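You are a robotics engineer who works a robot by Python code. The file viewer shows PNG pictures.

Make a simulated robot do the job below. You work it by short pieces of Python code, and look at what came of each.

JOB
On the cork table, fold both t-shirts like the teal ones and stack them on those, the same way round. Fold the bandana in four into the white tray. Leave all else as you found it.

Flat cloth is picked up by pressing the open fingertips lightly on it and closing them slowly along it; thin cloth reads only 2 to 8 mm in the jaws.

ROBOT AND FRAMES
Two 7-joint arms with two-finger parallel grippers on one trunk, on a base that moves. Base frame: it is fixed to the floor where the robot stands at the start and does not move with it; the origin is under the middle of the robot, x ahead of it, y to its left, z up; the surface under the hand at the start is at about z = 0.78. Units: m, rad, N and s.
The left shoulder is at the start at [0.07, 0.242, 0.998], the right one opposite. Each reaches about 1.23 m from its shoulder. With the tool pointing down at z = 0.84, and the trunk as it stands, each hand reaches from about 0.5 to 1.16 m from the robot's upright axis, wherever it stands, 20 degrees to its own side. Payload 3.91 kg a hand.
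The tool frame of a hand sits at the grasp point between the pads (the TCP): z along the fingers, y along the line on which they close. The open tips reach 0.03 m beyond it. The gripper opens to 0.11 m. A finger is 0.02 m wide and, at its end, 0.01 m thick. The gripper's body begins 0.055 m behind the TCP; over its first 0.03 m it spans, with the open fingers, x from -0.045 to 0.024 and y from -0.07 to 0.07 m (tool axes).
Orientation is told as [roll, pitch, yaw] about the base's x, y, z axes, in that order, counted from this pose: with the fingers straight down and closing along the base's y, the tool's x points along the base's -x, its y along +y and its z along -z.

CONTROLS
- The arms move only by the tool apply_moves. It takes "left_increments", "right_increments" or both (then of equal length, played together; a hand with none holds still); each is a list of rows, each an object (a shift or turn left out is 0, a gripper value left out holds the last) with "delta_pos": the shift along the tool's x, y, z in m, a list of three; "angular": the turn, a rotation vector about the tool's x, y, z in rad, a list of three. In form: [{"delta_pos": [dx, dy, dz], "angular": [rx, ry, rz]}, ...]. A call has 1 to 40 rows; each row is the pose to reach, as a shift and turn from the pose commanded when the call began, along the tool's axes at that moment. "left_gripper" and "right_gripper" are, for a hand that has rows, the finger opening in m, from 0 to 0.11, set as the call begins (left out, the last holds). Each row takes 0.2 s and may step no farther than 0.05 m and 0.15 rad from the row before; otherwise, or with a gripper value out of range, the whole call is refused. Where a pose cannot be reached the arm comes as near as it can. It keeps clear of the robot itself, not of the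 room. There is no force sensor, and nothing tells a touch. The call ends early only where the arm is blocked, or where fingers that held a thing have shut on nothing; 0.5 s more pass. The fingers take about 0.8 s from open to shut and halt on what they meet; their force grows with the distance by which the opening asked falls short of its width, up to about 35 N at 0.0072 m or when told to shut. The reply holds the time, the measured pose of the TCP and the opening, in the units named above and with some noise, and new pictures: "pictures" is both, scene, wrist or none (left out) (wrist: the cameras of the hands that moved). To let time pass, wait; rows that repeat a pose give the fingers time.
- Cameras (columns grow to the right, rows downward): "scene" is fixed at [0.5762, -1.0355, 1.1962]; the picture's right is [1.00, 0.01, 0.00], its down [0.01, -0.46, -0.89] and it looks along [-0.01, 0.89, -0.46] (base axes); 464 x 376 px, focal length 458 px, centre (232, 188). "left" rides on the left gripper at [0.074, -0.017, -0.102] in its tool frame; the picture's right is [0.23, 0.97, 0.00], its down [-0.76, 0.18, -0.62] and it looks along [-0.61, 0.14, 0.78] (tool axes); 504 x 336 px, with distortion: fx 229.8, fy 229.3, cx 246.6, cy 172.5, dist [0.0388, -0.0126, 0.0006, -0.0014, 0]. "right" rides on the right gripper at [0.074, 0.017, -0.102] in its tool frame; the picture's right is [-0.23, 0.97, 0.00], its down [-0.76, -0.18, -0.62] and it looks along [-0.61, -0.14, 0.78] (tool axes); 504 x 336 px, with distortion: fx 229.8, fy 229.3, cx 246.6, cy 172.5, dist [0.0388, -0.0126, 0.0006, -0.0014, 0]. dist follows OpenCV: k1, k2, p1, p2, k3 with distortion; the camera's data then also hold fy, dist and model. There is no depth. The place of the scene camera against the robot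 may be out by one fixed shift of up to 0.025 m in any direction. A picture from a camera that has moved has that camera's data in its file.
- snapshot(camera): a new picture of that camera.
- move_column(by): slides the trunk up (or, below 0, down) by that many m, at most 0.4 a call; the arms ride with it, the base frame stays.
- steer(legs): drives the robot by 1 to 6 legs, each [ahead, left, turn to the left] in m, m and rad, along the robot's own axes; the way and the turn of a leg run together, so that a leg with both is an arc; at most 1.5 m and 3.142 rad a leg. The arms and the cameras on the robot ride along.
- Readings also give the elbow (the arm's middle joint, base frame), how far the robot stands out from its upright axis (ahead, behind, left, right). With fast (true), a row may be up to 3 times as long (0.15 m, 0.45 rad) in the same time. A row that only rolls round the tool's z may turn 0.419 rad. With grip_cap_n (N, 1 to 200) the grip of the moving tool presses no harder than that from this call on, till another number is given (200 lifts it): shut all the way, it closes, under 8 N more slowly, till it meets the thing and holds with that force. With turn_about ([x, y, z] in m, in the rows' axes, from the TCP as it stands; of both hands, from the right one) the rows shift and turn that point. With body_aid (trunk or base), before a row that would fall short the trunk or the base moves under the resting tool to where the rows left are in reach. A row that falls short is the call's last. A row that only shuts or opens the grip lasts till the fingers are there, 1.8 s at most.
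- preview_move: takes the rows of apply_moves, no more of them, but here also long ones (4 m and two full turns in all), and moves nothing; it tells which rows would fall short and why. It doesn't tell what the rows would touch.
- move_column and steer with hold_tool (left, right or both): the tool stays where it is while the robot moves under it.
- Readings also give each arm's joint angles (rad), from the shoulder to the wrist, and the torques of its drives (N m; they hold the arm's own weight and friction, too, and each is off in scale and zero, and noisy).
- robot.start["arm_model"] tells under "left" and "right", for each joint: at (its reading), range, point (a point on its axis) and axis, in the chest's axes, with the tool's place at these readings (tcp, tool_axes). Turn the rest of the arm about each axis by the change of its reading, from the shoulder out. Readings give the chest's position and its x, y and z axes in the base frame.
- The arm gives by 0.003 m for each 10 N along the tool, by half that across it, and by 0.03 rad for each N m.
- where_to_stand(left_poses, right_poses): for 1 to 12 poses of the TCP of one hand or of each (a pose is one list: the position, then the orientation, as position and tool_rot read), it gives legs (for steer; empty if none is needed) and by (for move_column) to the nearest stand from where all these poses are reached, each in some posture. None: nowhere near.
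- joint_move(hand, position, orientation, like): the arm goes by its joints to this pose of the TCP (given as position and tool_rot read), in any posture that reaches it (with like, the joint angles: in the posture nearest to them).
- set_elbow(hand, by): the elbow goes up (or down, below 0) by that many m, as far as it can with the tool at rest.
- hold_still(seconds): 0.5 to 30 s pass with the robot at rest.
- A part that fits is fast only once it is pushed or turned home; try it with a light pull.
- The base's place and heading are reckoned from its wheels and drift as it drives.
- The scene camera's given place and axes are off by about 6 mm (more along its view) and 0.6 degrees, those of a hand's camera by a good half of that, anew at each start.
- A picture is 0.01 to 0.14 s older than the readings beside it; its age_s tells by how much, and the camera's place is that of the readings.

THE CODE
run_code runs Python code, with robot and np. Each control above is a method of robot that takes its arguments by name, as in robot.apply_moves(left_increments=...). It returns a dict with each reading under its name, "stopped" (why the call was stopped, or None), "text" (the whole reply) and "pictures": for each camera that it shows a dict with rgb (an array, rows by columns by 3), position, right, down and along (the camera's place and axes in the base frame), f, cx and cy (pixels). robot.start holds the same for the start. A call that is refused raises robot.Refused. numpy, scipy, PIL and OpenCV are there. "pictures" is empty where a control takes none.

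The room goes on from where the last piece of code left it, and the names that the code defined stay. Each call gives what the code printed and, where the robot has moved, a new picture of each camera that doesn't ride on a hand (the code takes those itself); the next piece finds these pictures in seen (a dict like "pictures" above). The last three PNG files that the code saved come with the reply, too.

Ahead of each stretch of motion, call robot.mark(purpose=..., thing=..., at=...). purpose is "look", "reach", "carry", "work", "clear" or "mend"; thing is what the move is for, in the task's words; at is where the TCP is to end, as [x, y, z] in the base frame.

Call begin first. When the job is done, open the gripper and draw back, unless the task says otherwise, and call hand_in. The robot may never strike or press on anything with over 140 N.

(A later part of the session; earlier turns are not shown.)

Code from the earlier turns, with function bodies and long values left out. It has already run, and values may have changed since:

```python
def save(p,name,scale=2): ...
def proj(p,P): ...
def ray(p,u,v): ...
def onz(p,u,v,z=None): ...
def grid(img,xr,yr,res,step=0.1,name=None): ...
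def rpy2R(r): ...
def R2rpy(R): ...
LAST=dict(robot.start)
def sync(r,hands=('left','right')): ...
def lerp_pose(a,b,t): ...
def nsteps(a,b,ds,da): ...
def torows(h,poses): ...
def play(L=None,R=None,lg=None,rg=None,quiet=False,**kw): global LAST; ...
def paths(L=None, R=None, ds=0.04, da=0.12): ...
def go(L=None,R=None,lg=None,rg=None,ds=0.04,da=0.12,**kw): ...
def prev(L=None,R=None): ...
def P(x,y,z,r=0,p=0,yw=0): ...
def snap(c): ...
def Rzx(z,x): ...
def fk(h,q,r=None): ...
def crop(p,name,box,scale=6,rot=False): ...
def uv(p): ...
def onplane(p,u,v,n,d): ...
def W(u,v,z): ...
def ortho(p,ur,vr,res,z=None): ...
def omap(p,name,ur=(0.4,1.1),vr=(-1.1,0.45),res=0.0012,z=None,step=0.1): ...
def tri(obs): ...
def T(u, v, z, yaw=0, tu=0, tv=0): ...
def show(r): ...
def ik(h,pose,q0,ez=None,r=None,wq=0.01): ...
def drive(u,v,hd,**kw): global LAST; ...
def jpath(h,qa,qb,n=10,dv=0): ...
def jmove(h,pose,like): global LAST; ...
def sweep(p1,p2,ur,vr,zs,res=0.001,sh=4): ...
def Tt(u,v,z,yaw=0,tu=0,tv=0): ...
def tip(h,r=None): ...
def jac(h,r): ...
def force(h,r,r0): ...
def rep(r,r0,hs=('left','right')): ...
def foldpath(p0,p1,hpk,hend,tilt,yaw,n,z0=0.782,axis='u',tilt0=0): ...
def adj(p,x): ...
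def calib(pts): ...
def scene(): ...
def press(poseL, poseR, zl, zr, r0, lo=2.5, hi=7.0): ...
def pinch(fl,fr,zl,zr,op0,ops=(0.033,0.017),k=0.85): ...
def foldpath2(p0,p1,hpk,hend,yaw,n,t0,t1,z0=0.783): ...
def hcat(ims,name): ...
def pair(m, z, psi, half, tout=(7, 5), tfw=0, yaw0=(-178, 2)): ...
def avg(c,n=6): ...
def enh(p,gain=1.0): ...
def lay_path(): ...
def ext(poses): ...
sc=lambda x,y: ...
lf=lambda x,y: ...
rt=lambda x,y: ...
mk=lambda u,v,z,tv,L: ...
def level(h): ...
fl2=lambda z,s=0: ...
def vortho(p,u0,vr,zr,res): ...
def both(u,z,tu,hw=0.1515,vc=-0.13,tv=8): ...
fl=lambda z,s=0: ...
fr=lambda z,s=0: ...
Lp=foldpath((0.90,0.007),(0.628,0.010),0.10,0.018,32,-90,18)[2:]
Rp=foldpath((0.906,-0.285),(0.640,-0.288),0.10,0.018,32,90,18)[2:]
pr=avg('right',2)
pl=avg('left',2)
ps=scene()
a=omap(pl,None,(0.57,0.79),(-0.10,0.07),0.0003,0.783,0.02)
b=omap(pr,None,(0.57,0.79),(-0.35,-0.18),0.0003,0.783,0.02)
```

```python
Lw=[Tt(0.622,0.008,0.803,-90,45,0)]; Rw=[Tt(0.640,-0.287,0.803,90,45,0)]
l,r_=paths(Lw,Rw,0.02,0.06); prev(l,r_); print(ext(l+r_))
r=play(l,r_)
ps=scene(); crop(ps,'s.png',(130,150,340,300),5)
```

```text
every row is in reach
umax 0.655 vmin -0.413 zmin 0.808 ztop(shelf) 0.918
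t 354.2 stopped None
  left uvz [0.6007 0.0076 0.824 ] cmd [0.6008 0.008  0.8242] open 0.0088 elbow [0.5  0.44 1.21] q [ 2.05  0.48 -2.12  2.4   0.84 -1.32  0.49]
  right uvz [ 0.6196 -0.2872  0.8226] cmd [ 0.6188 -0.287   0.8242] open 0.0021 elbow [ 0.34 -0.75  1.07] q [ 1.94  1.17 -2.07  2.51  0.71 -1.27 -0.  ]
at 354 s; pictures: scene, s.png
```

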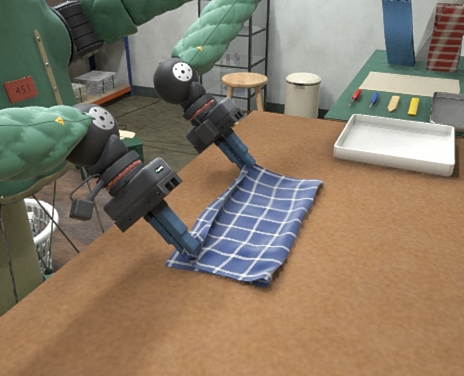

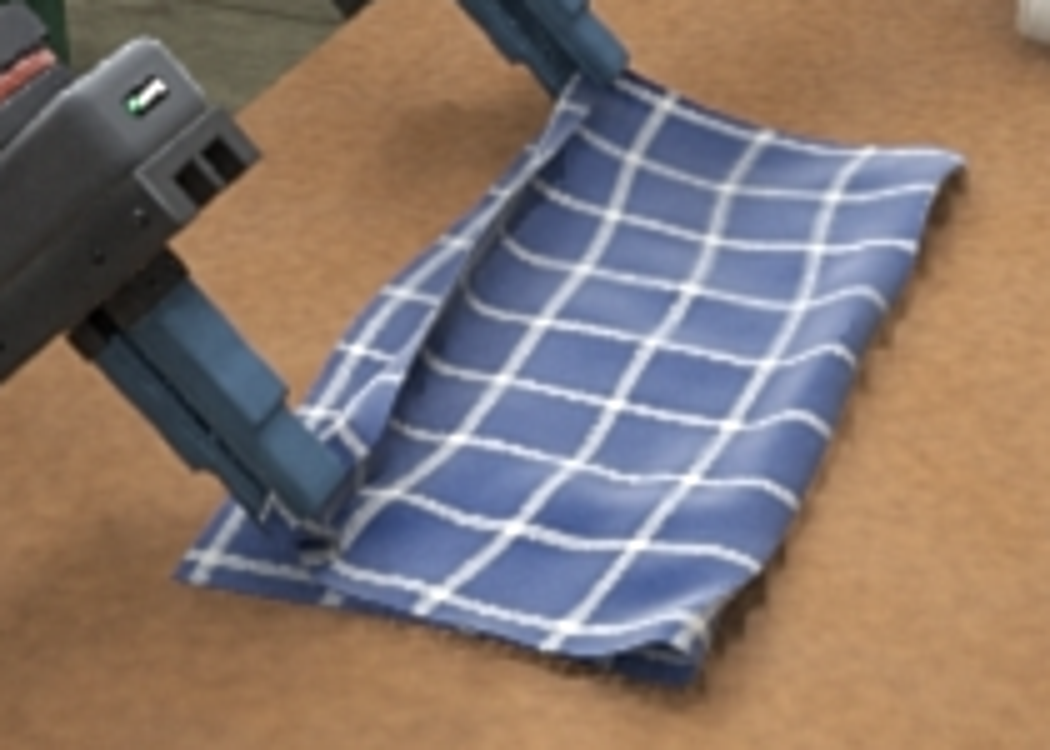

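```python
robot.mark(purpose='clear',thing='bandana',at=list(T(0.56,0.008,0.87,-90)[0]))
Lw=[Tt(0.620,0.008,0.803,-90,44,0),Tt(0.592,0.009,0.801,-90,36,0),Tt(0.565,0.009,0.808,-90,26,0),Tt(0.56,0.009,0.85,-90,12,0)]
Rw=[Tt(0.638,-0.287,0.804,90,44,0),Tt(0.608,-0.288,0.802,90,36,0),Tt(0.578,-0.288,0.809,90,26,0),Tt(0.57,-0.288,0.85,90,12,0)]
l,r_=paths(Lw,Rw,[0.001,0.012,0.015,0.03],0.1); prev(l,r_); print(len(l),ext(l+r_))
r=play(l,r_,lg=0.025,rg=0.025)
pr=avg('right',2); pl=avg('left',2); ps=scene(); crop(ps,'s.png',(130,150,340,300),5)
a=omap(pl,None,(0.57,0.79),(-0.10,0.07),0.0003,0.783,0.02)
b=omap(pr,None,(0.57,0.79),(-0.35,-0.18),0.0003,0.783,0.02)
hcat([a,b],'m.png')
omap(ps,'so.png',(0.55,0.82),(-0.36,0.1),0.0005,0.783,0.05)
```

```text
every row is in reach
11 umax 0.635 vmin -0.413 zmin 0.809 ztop(shelf) 0.000
t 356.9 stopped None
  left uvz [0.5537 0.008  0.879 ] cmd [0.5538 0.009  0.8793] open 0.0248 elbow [0.46 0.48 1.23] q [ 2.12  0.56 -1.97  2.3   1.64 -1.21  0.06]
  right uvz [ 0.5647 -0.288   0.8784] cmd [ 0.5638 -0.288   0.8793] open 0.0248 elbow [ 0.33 -0.75  1.11] q [ 2.1   1.15 -1.98  2.41  1.57 -1.41 -0.29]
at 357 s; pictures: scene, s.png, m.png, so.png
```

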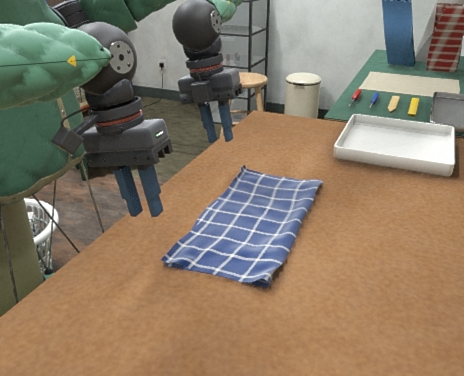

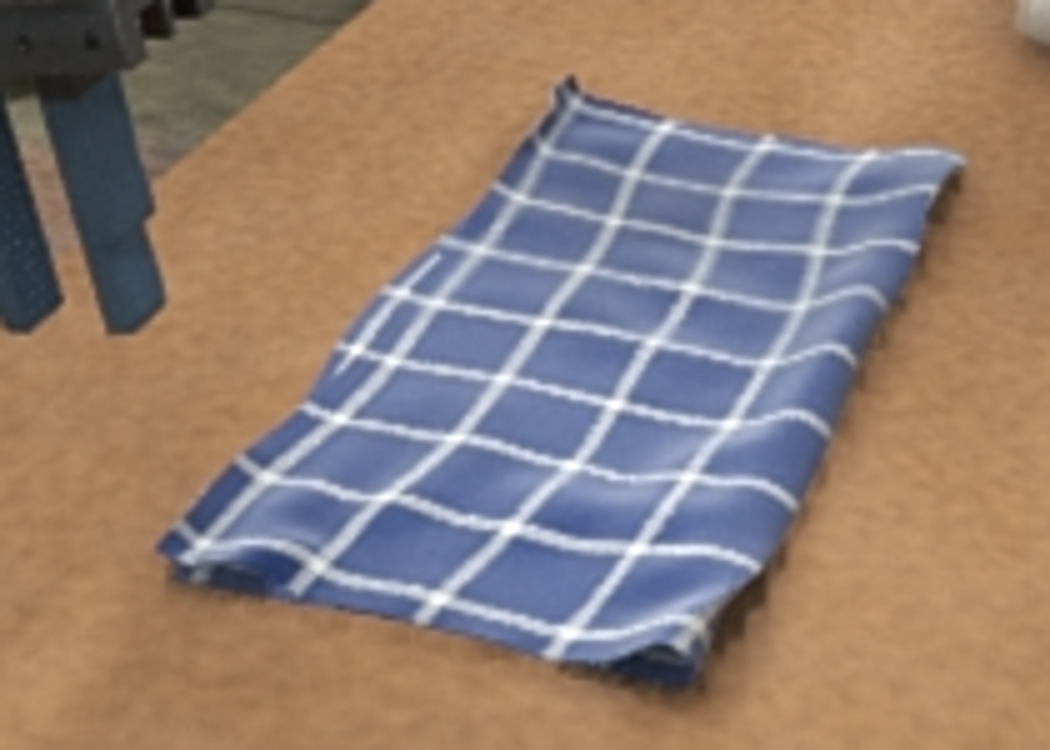

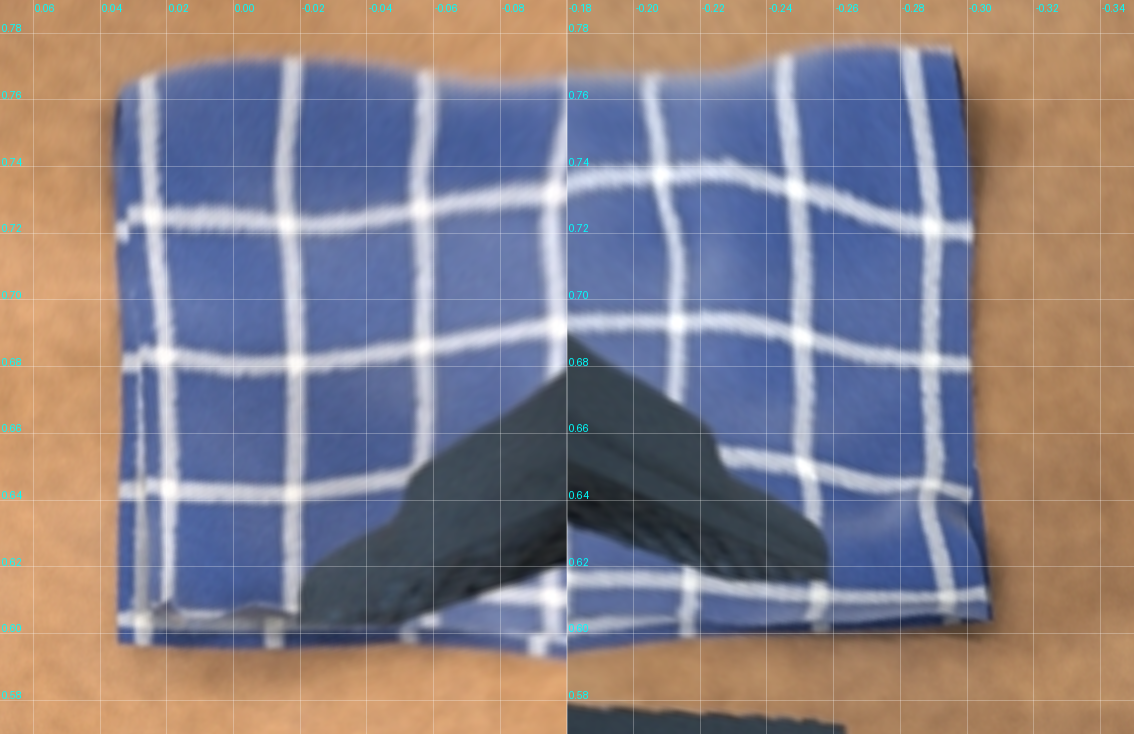

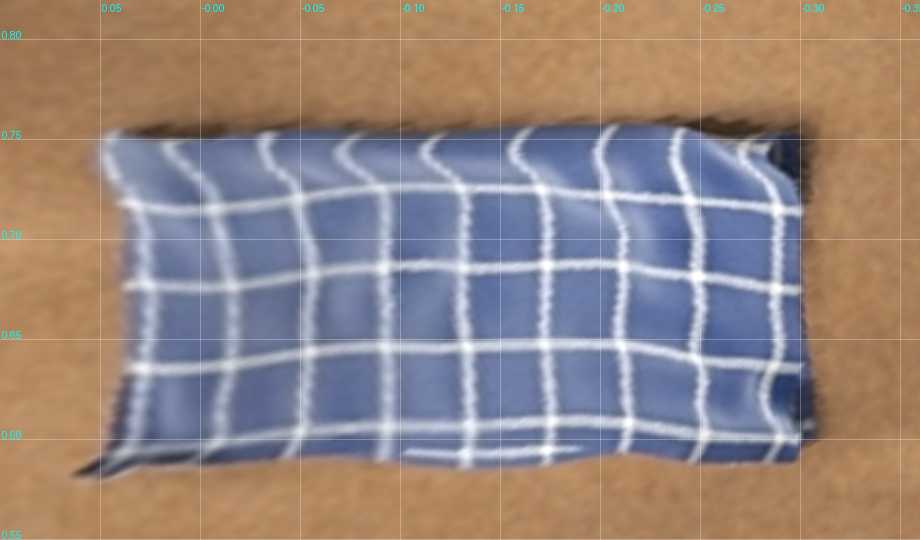

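```python
robot.mark(purpose='reach',thing='bandana: right-end corners',at=list(T(0.62,-0.289,0.865,0)[0]))
Lw=[Tt(0.70,-0.09,0.87,-135,-2,0),Tt(0.745,-0.286,0.835,-180,-5,1.2)]
Rw=[Tt(0.595,-0.30,0.86,40,7,0),Tt(0.619,-0.289,0.835,0,5,1.2)]
l,r_=paths(Lw,Rw,0.04,0.13); print(len(l),ext(l+r_)); prev(l,r_)
```

```text
14 umax 0.881 vmin -0.423 zmin 0.915 ztop(shelf) 1.152
every row is in reach
at 357 s; pictures: scene
```

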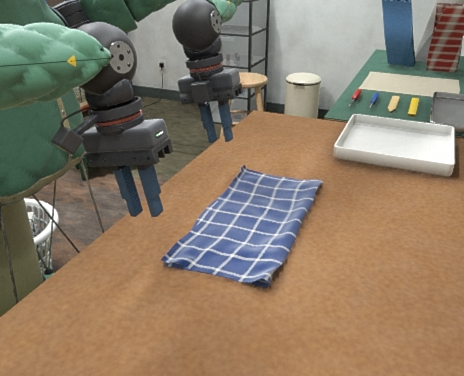

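```python
r=play(l,r_,lg=0.04,rg=0.04)
pr=avg('right',3); pl=avg('left',3); ps=scene()
a=omap(pl,None,(0.57,0.79),(-0.35,-0.2),0.0003,0.783,0.02)
b=omap(pr,None,(0.57,0.79),(-0.35,-0.2),0.0003,0.783,0.02)
hcat([a,b],'m.png'); save(pl,'l.png'); save(pr,'r.png')
```

```text
t 360.1 stopped None
  left uvz [ 0.7488 -0.2873  0.8642] cmd [ 0.7476 -0.2866  0.8649] open 0.0395 elbow [0.59 0.18 1.12] q [ 1.81 -0.02 -1.75  1.36  1.91 -1.48 -1.85]
  right uvz [ 0.6176 -0.2901  0.8625] cmd [ 0.6164 -0.2896  0.8649] open 0.0399 elbow [ 0.36 -0.73  1.12] q [ 2.09  1.08 -2.03  2.26  1.68 -1.38  1.18]
at 360 s; pictures: scene, m.png, l.png, r.png
```

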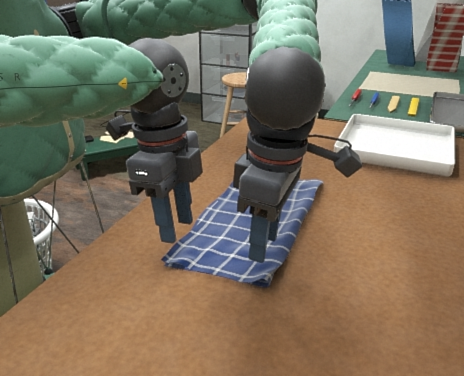

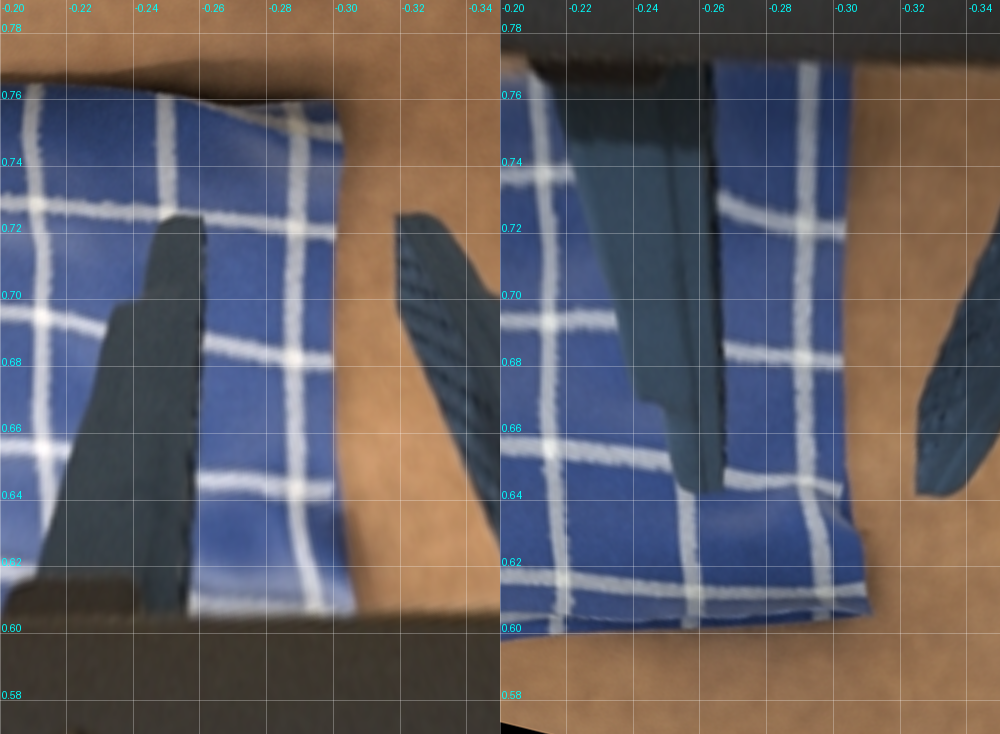

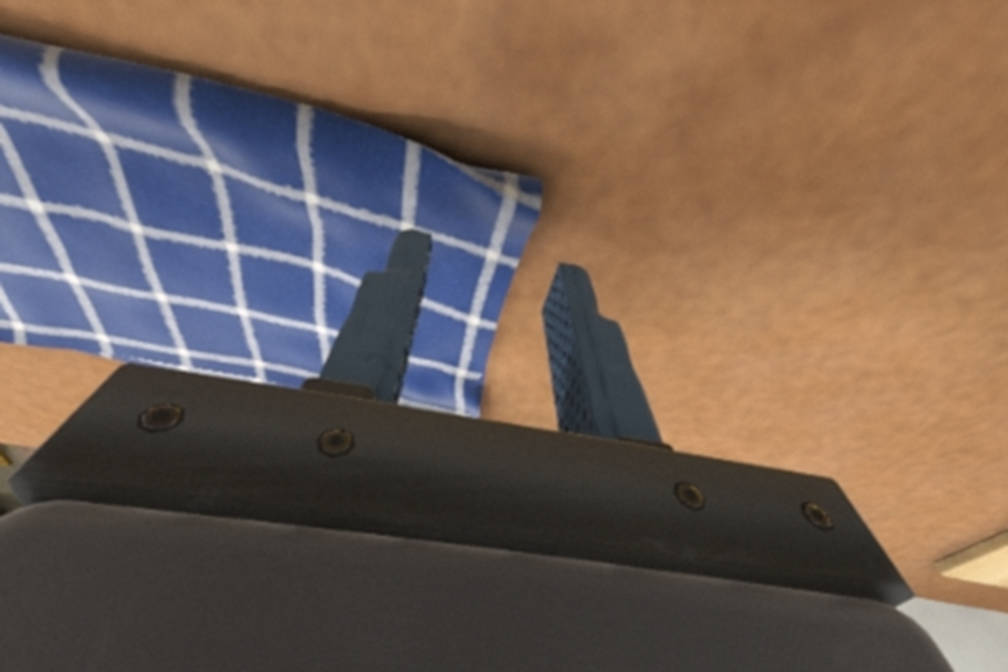

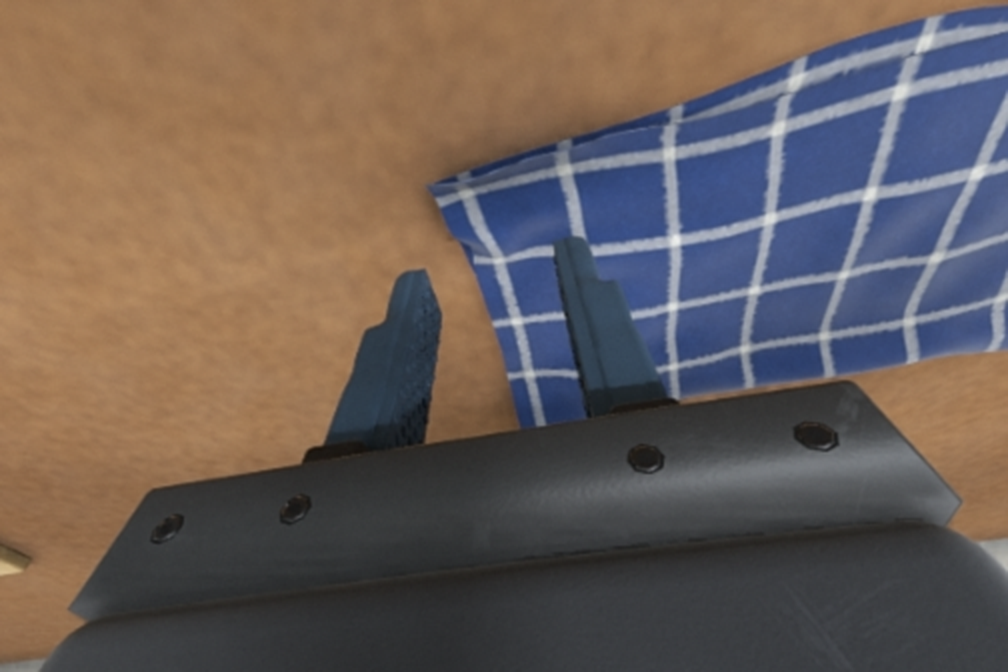

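```python
fl=lambda z,s=0: Tt(0.743,-0.286+s,z,-180,-4,1.0)
fr=lambda z,s=0: Tt(0.620,-0.2925+s,z,0,4,1.0)
r0=go([fl(0.81),fl(0.793)],[fr(0.81),fr(0.794)],ds=[0.03,0.012],quiet=True)
print(r0['stopped'],level('left'),level('right'),tip('left'),tip('right'))
zl,zr=press(fl,fr,0.780,0.7815,r0,lo=4.5,hi=7)
print(zl,zr,level('left'),level('right'))
pr=avg('right',2); pl=avg('left',2)
crop(pl,'l.png',(170,50,350,190),5); crop(pr,'r.png',(160,50,340,190),5)
```

```text
None (np.float64(-0.9144483769876581), np.float64(-0.999137140756571)) (np.float64(0.9713873157030473), np.float64(0.9991371407565715)) [ 0.74371219 -0.28687765  0.7922773 ] [ 0.62074781 -0.29258517  0.79228422]
left tip [ 0.7438 -0.2868  0.7816] lag [ 0.8 -0.8  1.6] F [-0.2  1.5  3.3] open 0.0395 [44.4  2.4 11.6 -4. ]
right tip [ 0.6213 -0.2926  0.7823] lag [ 1.3 -0.1  0.8] F [1.4 1.4 7.1] open 0.0399 [28.5 -9.9 12.9 -1.8]
left tip [ 0.7437 -0.2869  0.7814] lag [ 0.7 -0.9  2.4] F [-0.9  2.1  5.7] open 0.0399 [43.   2.1 10.6 -4. ]
right tip [ 0.6213 -0.2927  0.7823] lag [ 1.3 -0.2  0.8] F [0.2 1.9 7.4] open 0.0403 [28.5 -9.6 13.  -2.5]
0.779 0.7815 (np.float64(-0.9718607752863345), np.float64(-0.999137140756571)) (np.float64(1.199740738283448), np.float64(0.9991371407565715))
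at 362 s; pictures: scene, l.png, r.png
```

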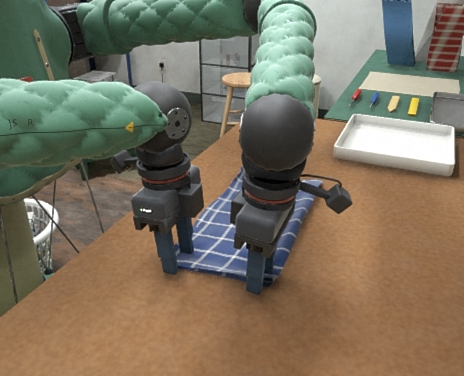

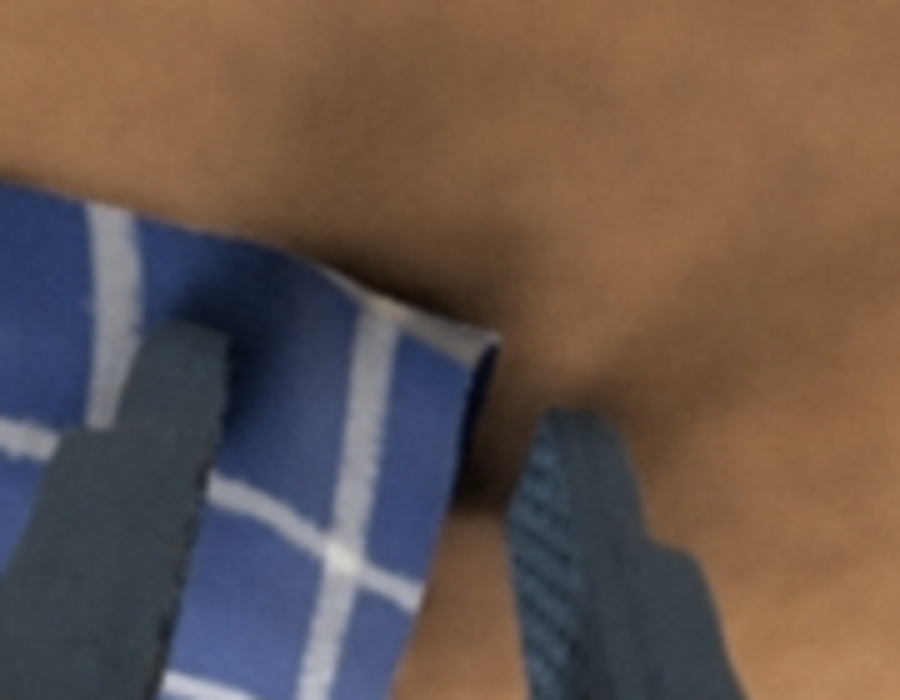

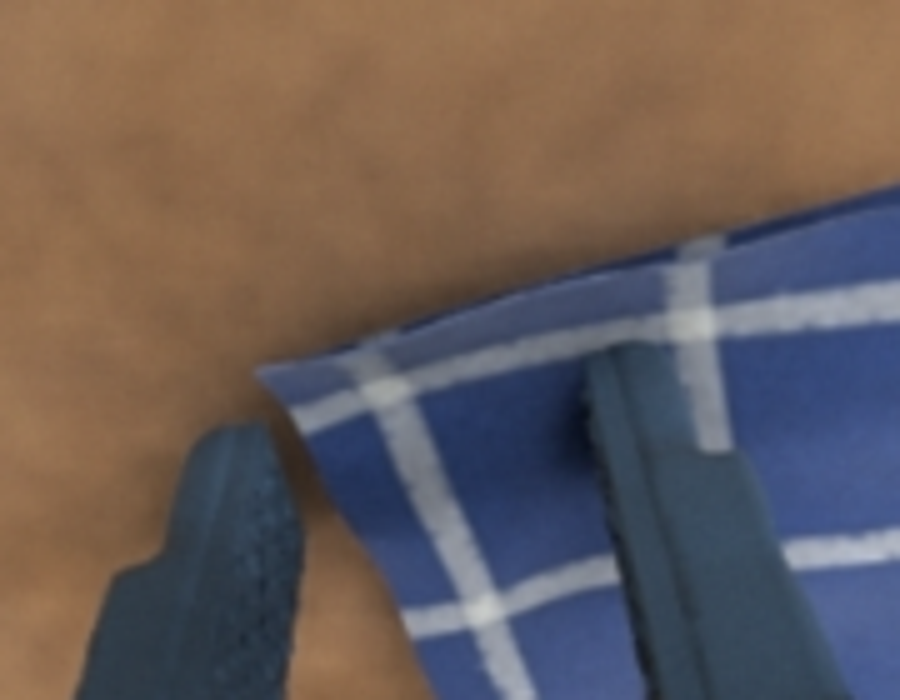

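```python
s=pinch(fl,fr,zl-0.0005,zr-0.0003,0.04,ops=(0.028,0.015))
print(s,tip('left'),tip('right'))
robot.mark(purpose='work',thing='bandana: second fold, right end to left end',at=list(T(0.62,0.0,0.83,0)[0]))
if LAST['left_opening']>0.001 and LAST['right_opening']>0.001:
    Lp=[fl(z,s+d) for z,d in ((0.782,0),(0.786,0),(0.797,0.002),(0.812,0.006))]
    Rp=[fr(z,s+d) for z,d in ((0.784,0),(0.788,0),(0.799,0.002),(0.814,0.006))]
    r=play(Lp,Rp)
pr=avg('right',2); pl=avg('left',2); ps=scene()
crop(pl,'l.png',(130,30,390,220),4); crop(pr,'r.png',(120,30,380,220),4); crop(ps,'s.png',(130,170,340,320),5)
```

```text
open 0.007 0.0018 None
0.015300000000000001 [ 0.74293306 -0.27311073  0.78186629] [ 0.6211236  -0.27824444  0.7825773 ]
t 366.0 stopped None
  left uvz [ 0.7454 -0.2667  0.8413] cmd [ 0.7451 -0.2652  0.8419] open 0.0021 elbow [0.59 0.2  1.11] q [ 1.79  0.02 -1.76  1.43  1.87 -1.45 -1.83]
  right uvz [ 0.6187 -0.2723  0.842 ] cmd [ 0.6179 -0.2717  0.8439] open 0.0018 elbow [ 0.38 -0.72  1.12] q [ 2.04  1.04 -2.02  2.25  1.66 -1.36  1.21]
at 366 s; pictures: scene, l.png, r.png, s.png
```

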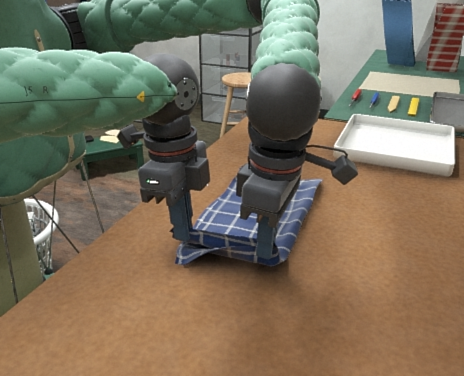

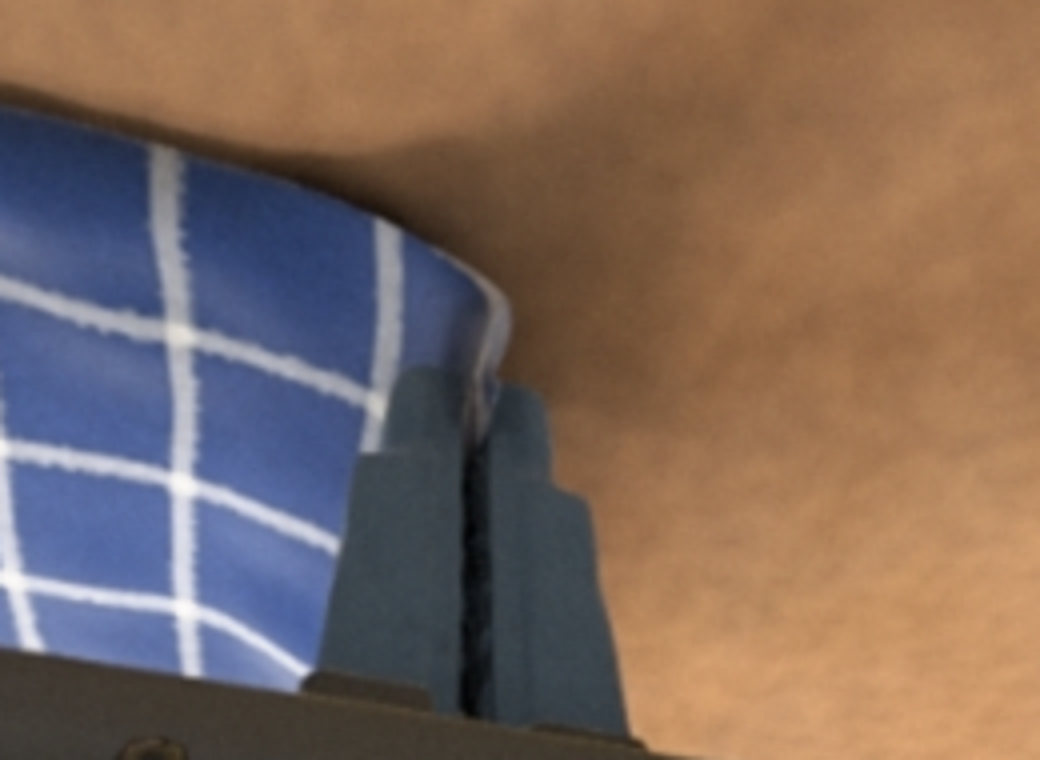

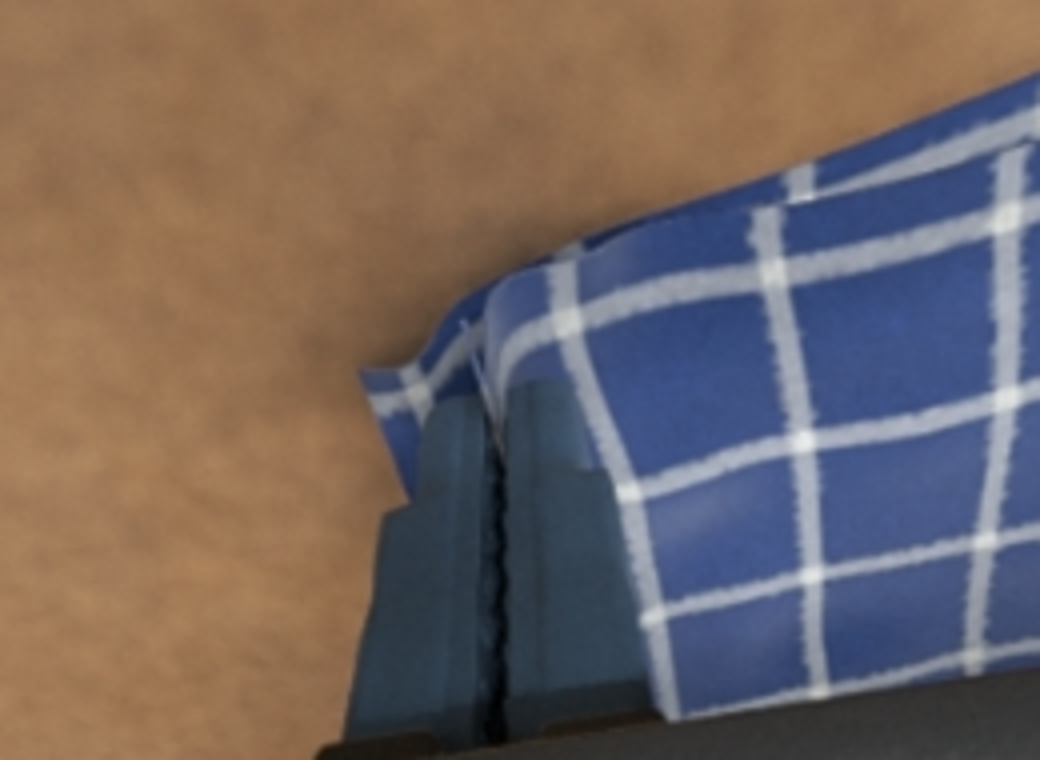

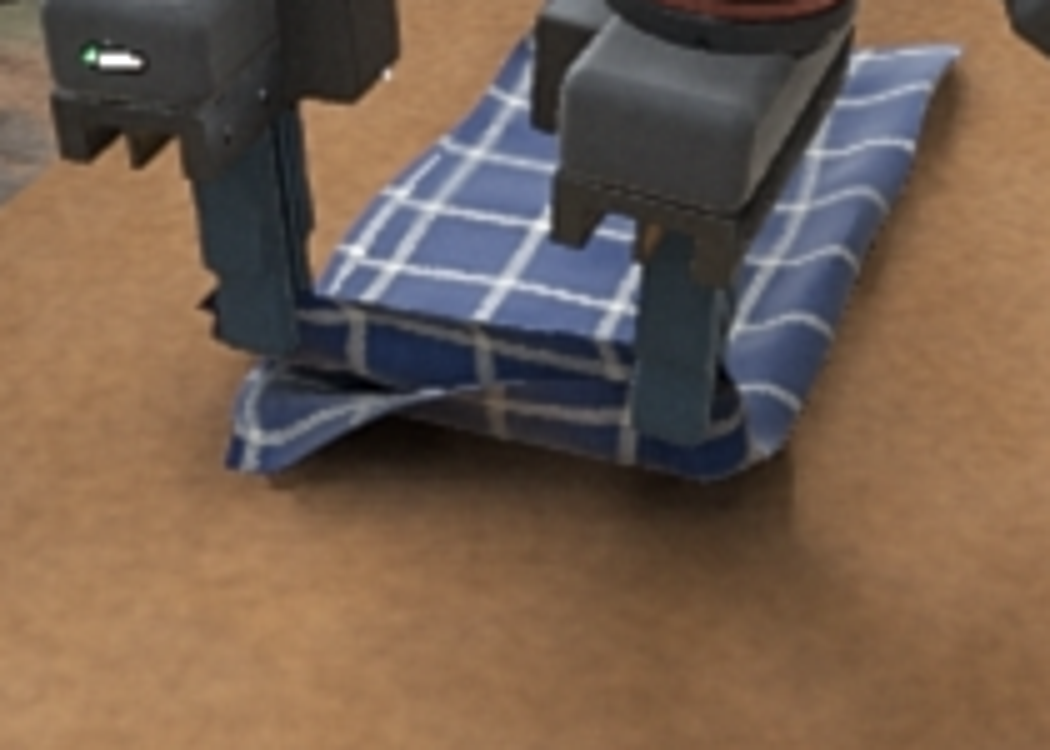

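```python
print(tri([(pr,120+362/4,30+370/4),(ps,130+226/5,170+466/5)]))
print(tri([(pr,120+412/4,30+398/4),(ps,130+250/5,170+440/5)]))
print(onz(pr,120+362/4,30+370/4,0.783),onz(ps,130+226/5,170+466/5,0.783))
print(tip('left'),tip('right'))
crop(ps,'s.png',(160,215,300,285),8)
omap(pr,'m.png',(0.57,0.72),(-0.35,-0.2),0.0002,0.783,0.02)
save(pr,'r.png')
```

```text
(array([ 0.46388372, -0.50441819,  0.78571006]), [array([-1.7, -1.2]), array([ 1. , -0.4])])
(array([ 0.47094215, -0.49856938,  0.79102262]), [array([-2.3, -1.7]), array([ 1.3, -0.6])])
[ 0.46642504 -0.50529799  0.783     ] [ 0.46199113 -0.50166239  0.783     ]
[ 0.74336192 -0.26615456  0.81137366] [ 0.62078202 -0.27170915  0.81207474]
at 366 s; pictures: s.png, m.png, r.png
```

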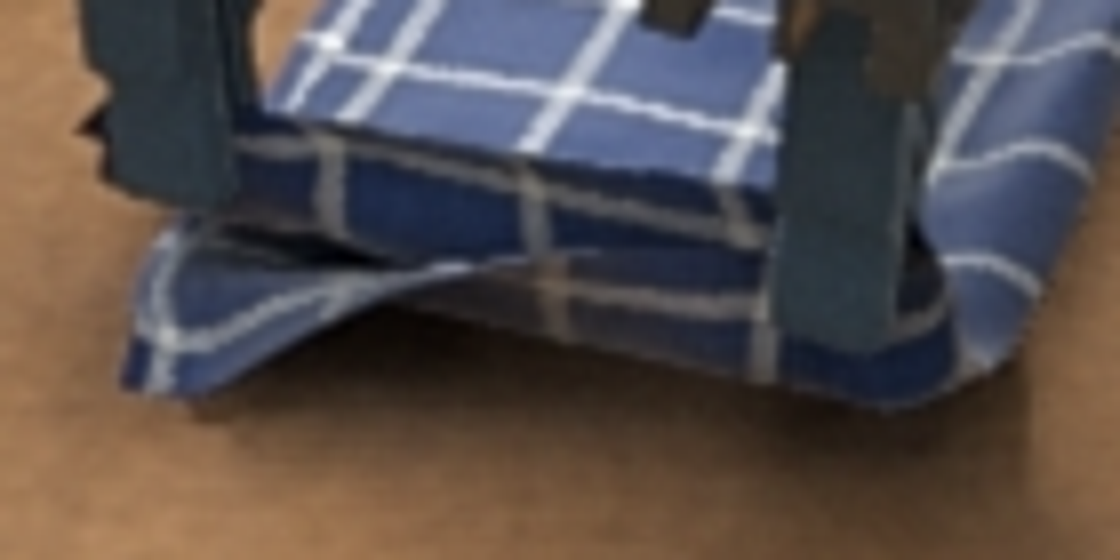

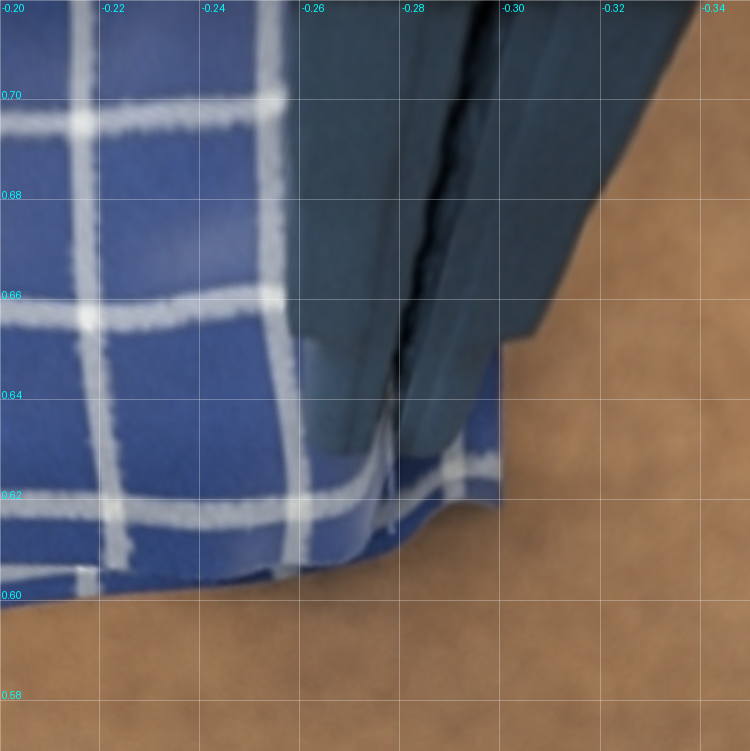

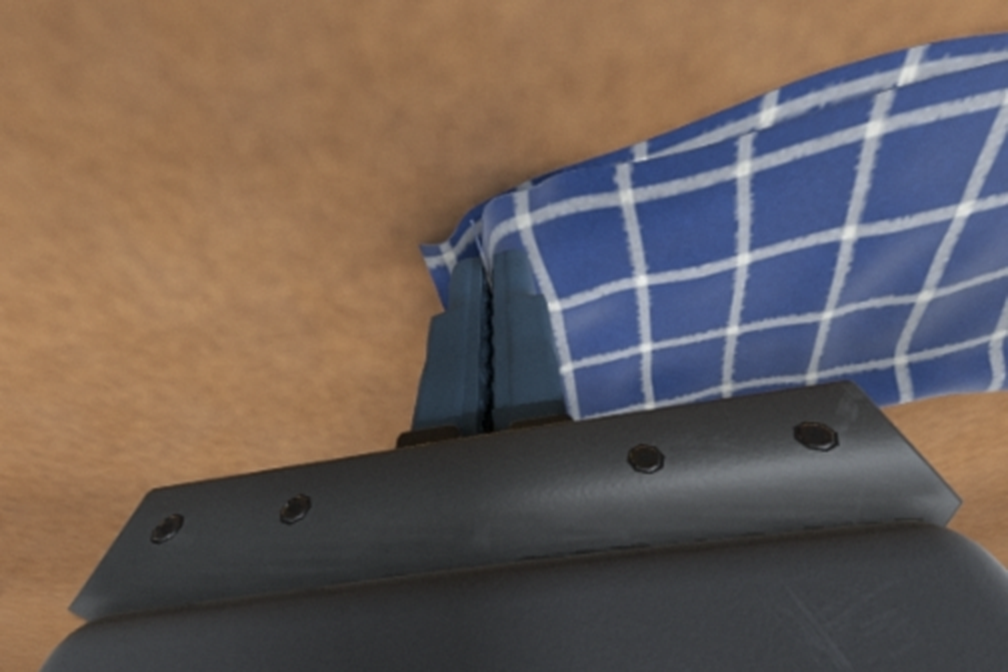

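```python
robot.mark(purpose='mend',thing='bandana: take both layers at the near-right corner',at=list(T(0.625,-0.295,0.811,0)[0]))
fr=lambda z,s=0: Tt(0.625,-0.2945+s,z,0,4,2.5)
r0=go(None,[Tt(0.622,-0.292,0.812,0,4,2.5),fr(0.794)],rg=0.044,ds=[0.007,0.009],quiet=True)
print(r0['stopped'],level('right'),tip('right'))
_,zr=press(None,fr,0,0.7815,r0,lo=4.5,hi=7)
print(zr,level('right'))
pr=avg('right',2); ps=scene()
crop(pr,'r.png',(160,50,340,190),5); crop(ps,'s.png',(150,215,300,300),7)
```

```text
None (np.float64(2.6853178223265175), np.float64(2.4971768995522763)) [ 0.62577193 -0.29484051  0.79220652]
right tip [ 0.6258 -0.2948  0.7823] lag [ 0.8 -0.3  0.8] F [-2.  -0.7  9.7] open 0.0441 [ 28.2 -10.5  12.7  -3.3]
0.7815 (np.float64(2.571127836664571), np.float64(2.4971768995522763))
at 369 s; pictures: scene, r.png, s.png
```

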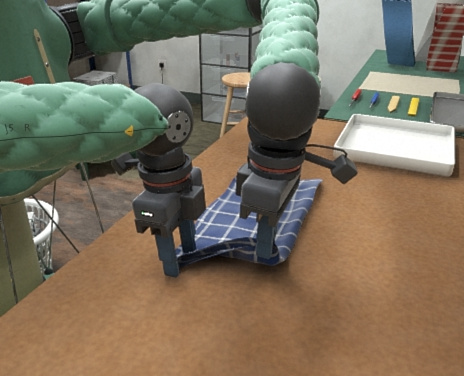

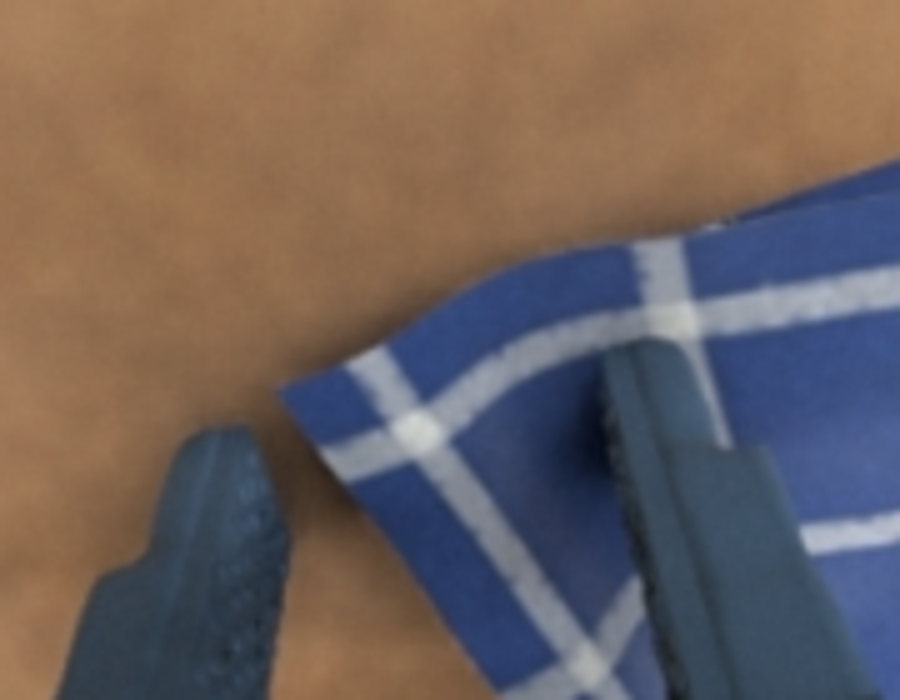

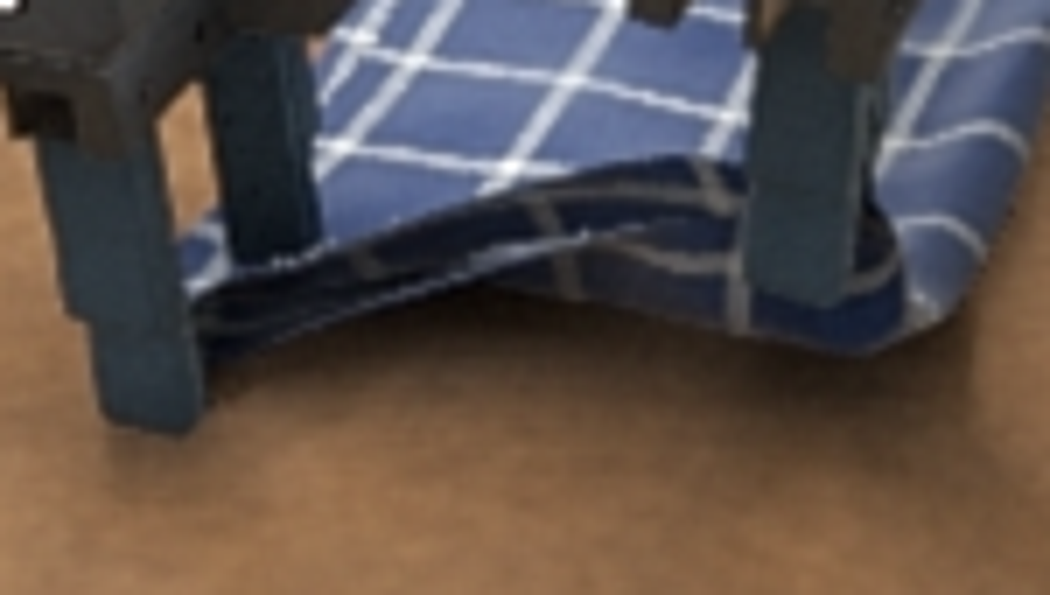

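```python
fr=lambda z,s=0: Tt(0.625,-0.2945+s,z-0.05*s,0,4,2.5)
s=pinch(None,fr,0,zr,0.044,ops=(0.030,0.016),k=0.95)
print(s,tip('right'))
if LAST['right_opening']>0.001:
    r=play(None,[Tt(0.625,-0.2945+s+d,z,0,4,t) for z,d,t in ((0.784,0,2.5),(0.788,0,2.5),(0.80,0.002,2),(0.814,0.005,1))])
pr=avg('right',2); ps=scene()
crop(pr,'r.png',(120,30,380,220),4); crop(ps,'s.png',(150,205,300,300),7)
```

```text
open 0.0021 0.0021 None
0.018999999999999996 [ 0.62584226 -0.2761839   0.78261581]
t 372.5 stopped None
  left uvz [ 0.7459 -0.2656  0.8414] cmd [ 0.7451 -0.2652  0.8419] open 0.0021 elbow [0.59 0.2  1.11] q [ 1.8   0.02 -1.77  1.43  1.88 -1.44 -1.84]
  right uvz [ 0.6242 -0.2714  0.8427] cmd [ 0.6229 -0.271   0.8439] open 0.0021 elbow [ 0.38 -0.71  1.12] q [ 2.05  1.03 -2.04  2.24  1.67 -1.35  1.2 ]
at 373 s; pictures: scene, r.png, s.png
```

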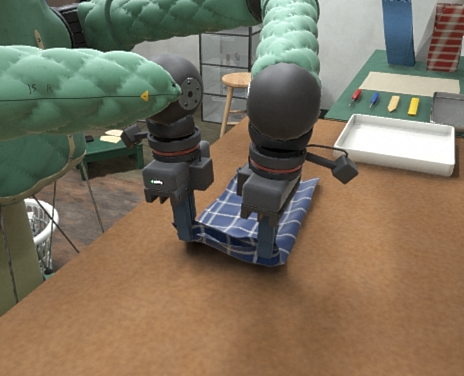

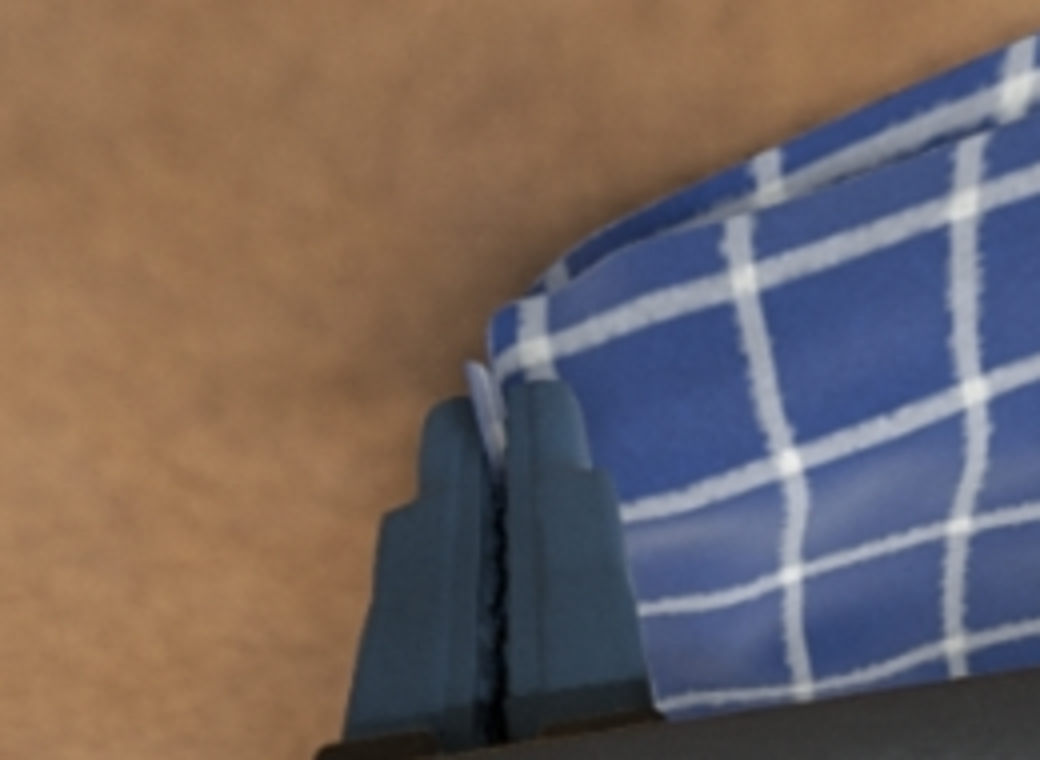

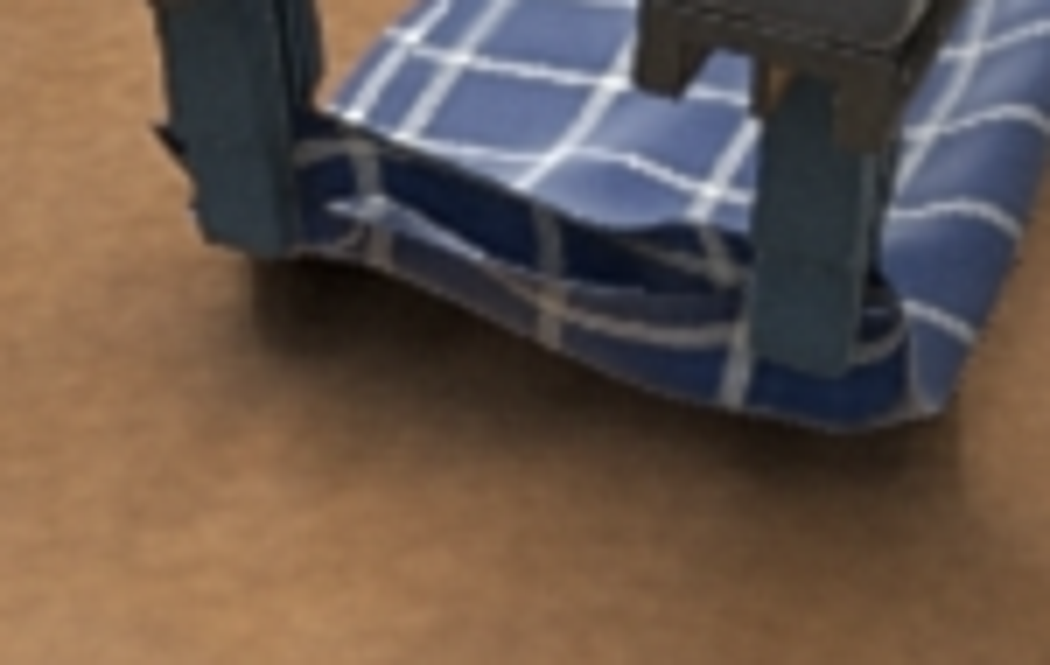

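```python
omap(ps,'so.png',(0.55,0.82),(-0.36,0.1),0.0005,0.783,0.05)
pl=avg('left',3); save(pl,'l.png'); save(pr,'r.png')
```

```text
at 373 s; pictures: so.png, l.png, r.png
```

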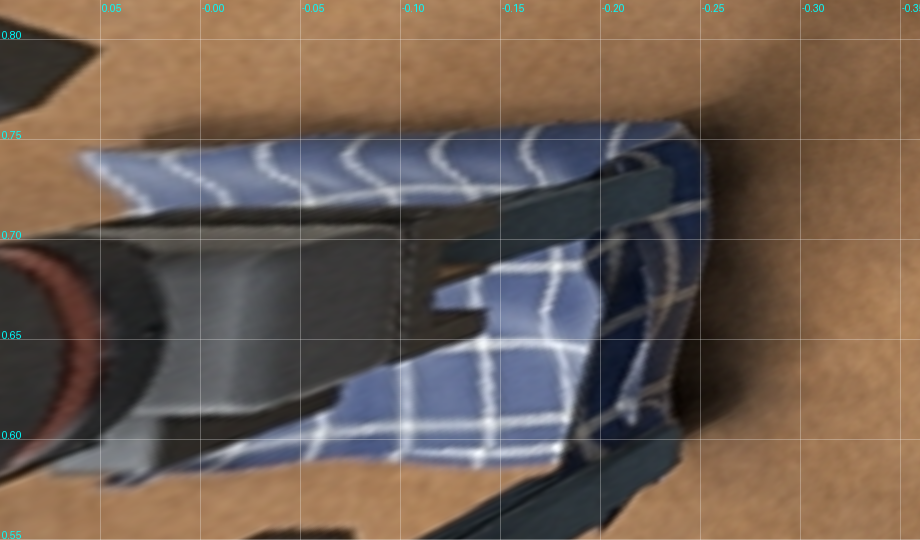

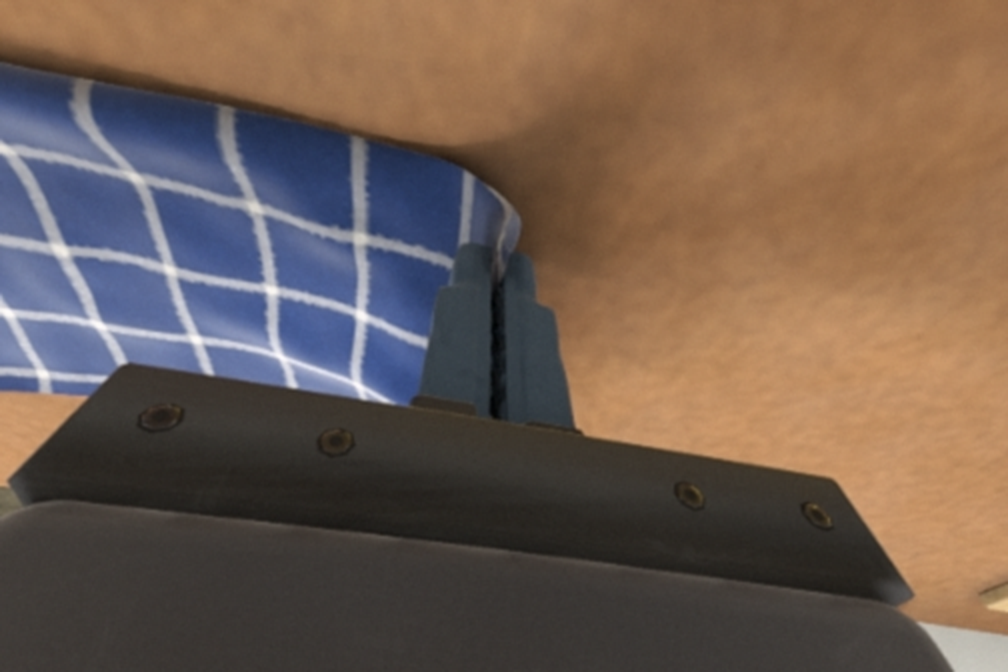

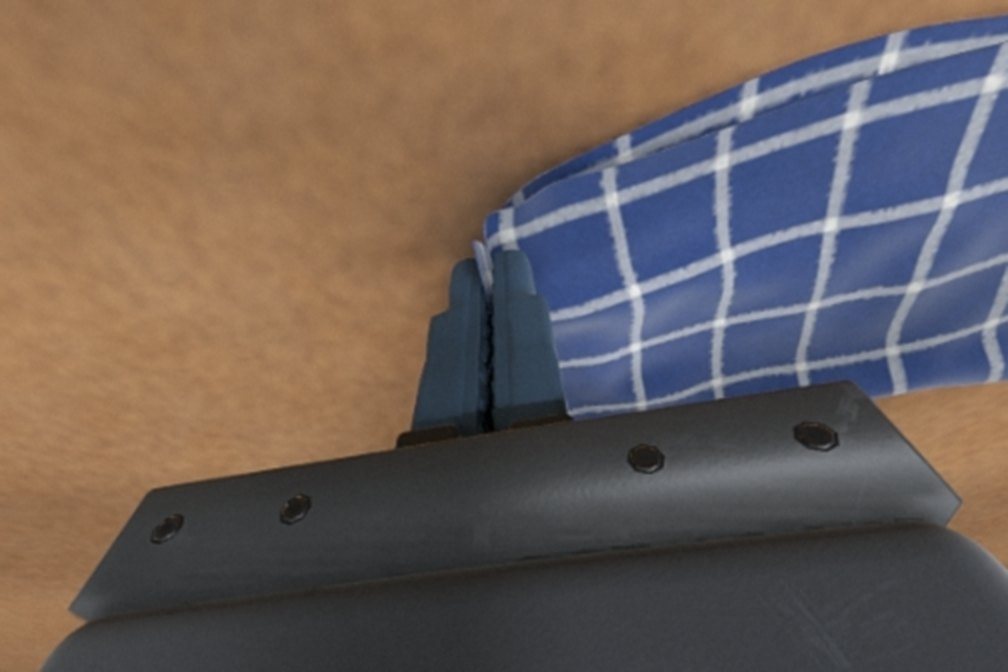

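```python
robot.mark(purpose='work',thing='bandana: second fold, right end to left end',at=list(T(0.614,-0.021,0.826,0)[0]))
Lp=foldpath2((0.743,-0.272),(0.735,0.009),0.112,0.021,-180,18,(-4,1),(-4,-40))[2:]
Rp=foldpath2((0.625,-0.276),(0.614,-0.022),0.09,0.021,0,18,(4,1),(4,-40))[2:]
print(uv(Lp[0][0]+0.03*Lp[0][1][:,2]),uv(Rp[0][0]+0.03*Rp[0][1][:,2]),ext(Lp+Rp))
prev(Lp,Rp)
```

```text
[ 0.742185   -0.2433731   0.84113938] [ 0.62387937 -0.25012373  0.83013938] umax 0.876 vmin -0.326 zmin 0.817 ztop(shelf) 1.175
every row is in reach
at 373 s; pictures: scene
```

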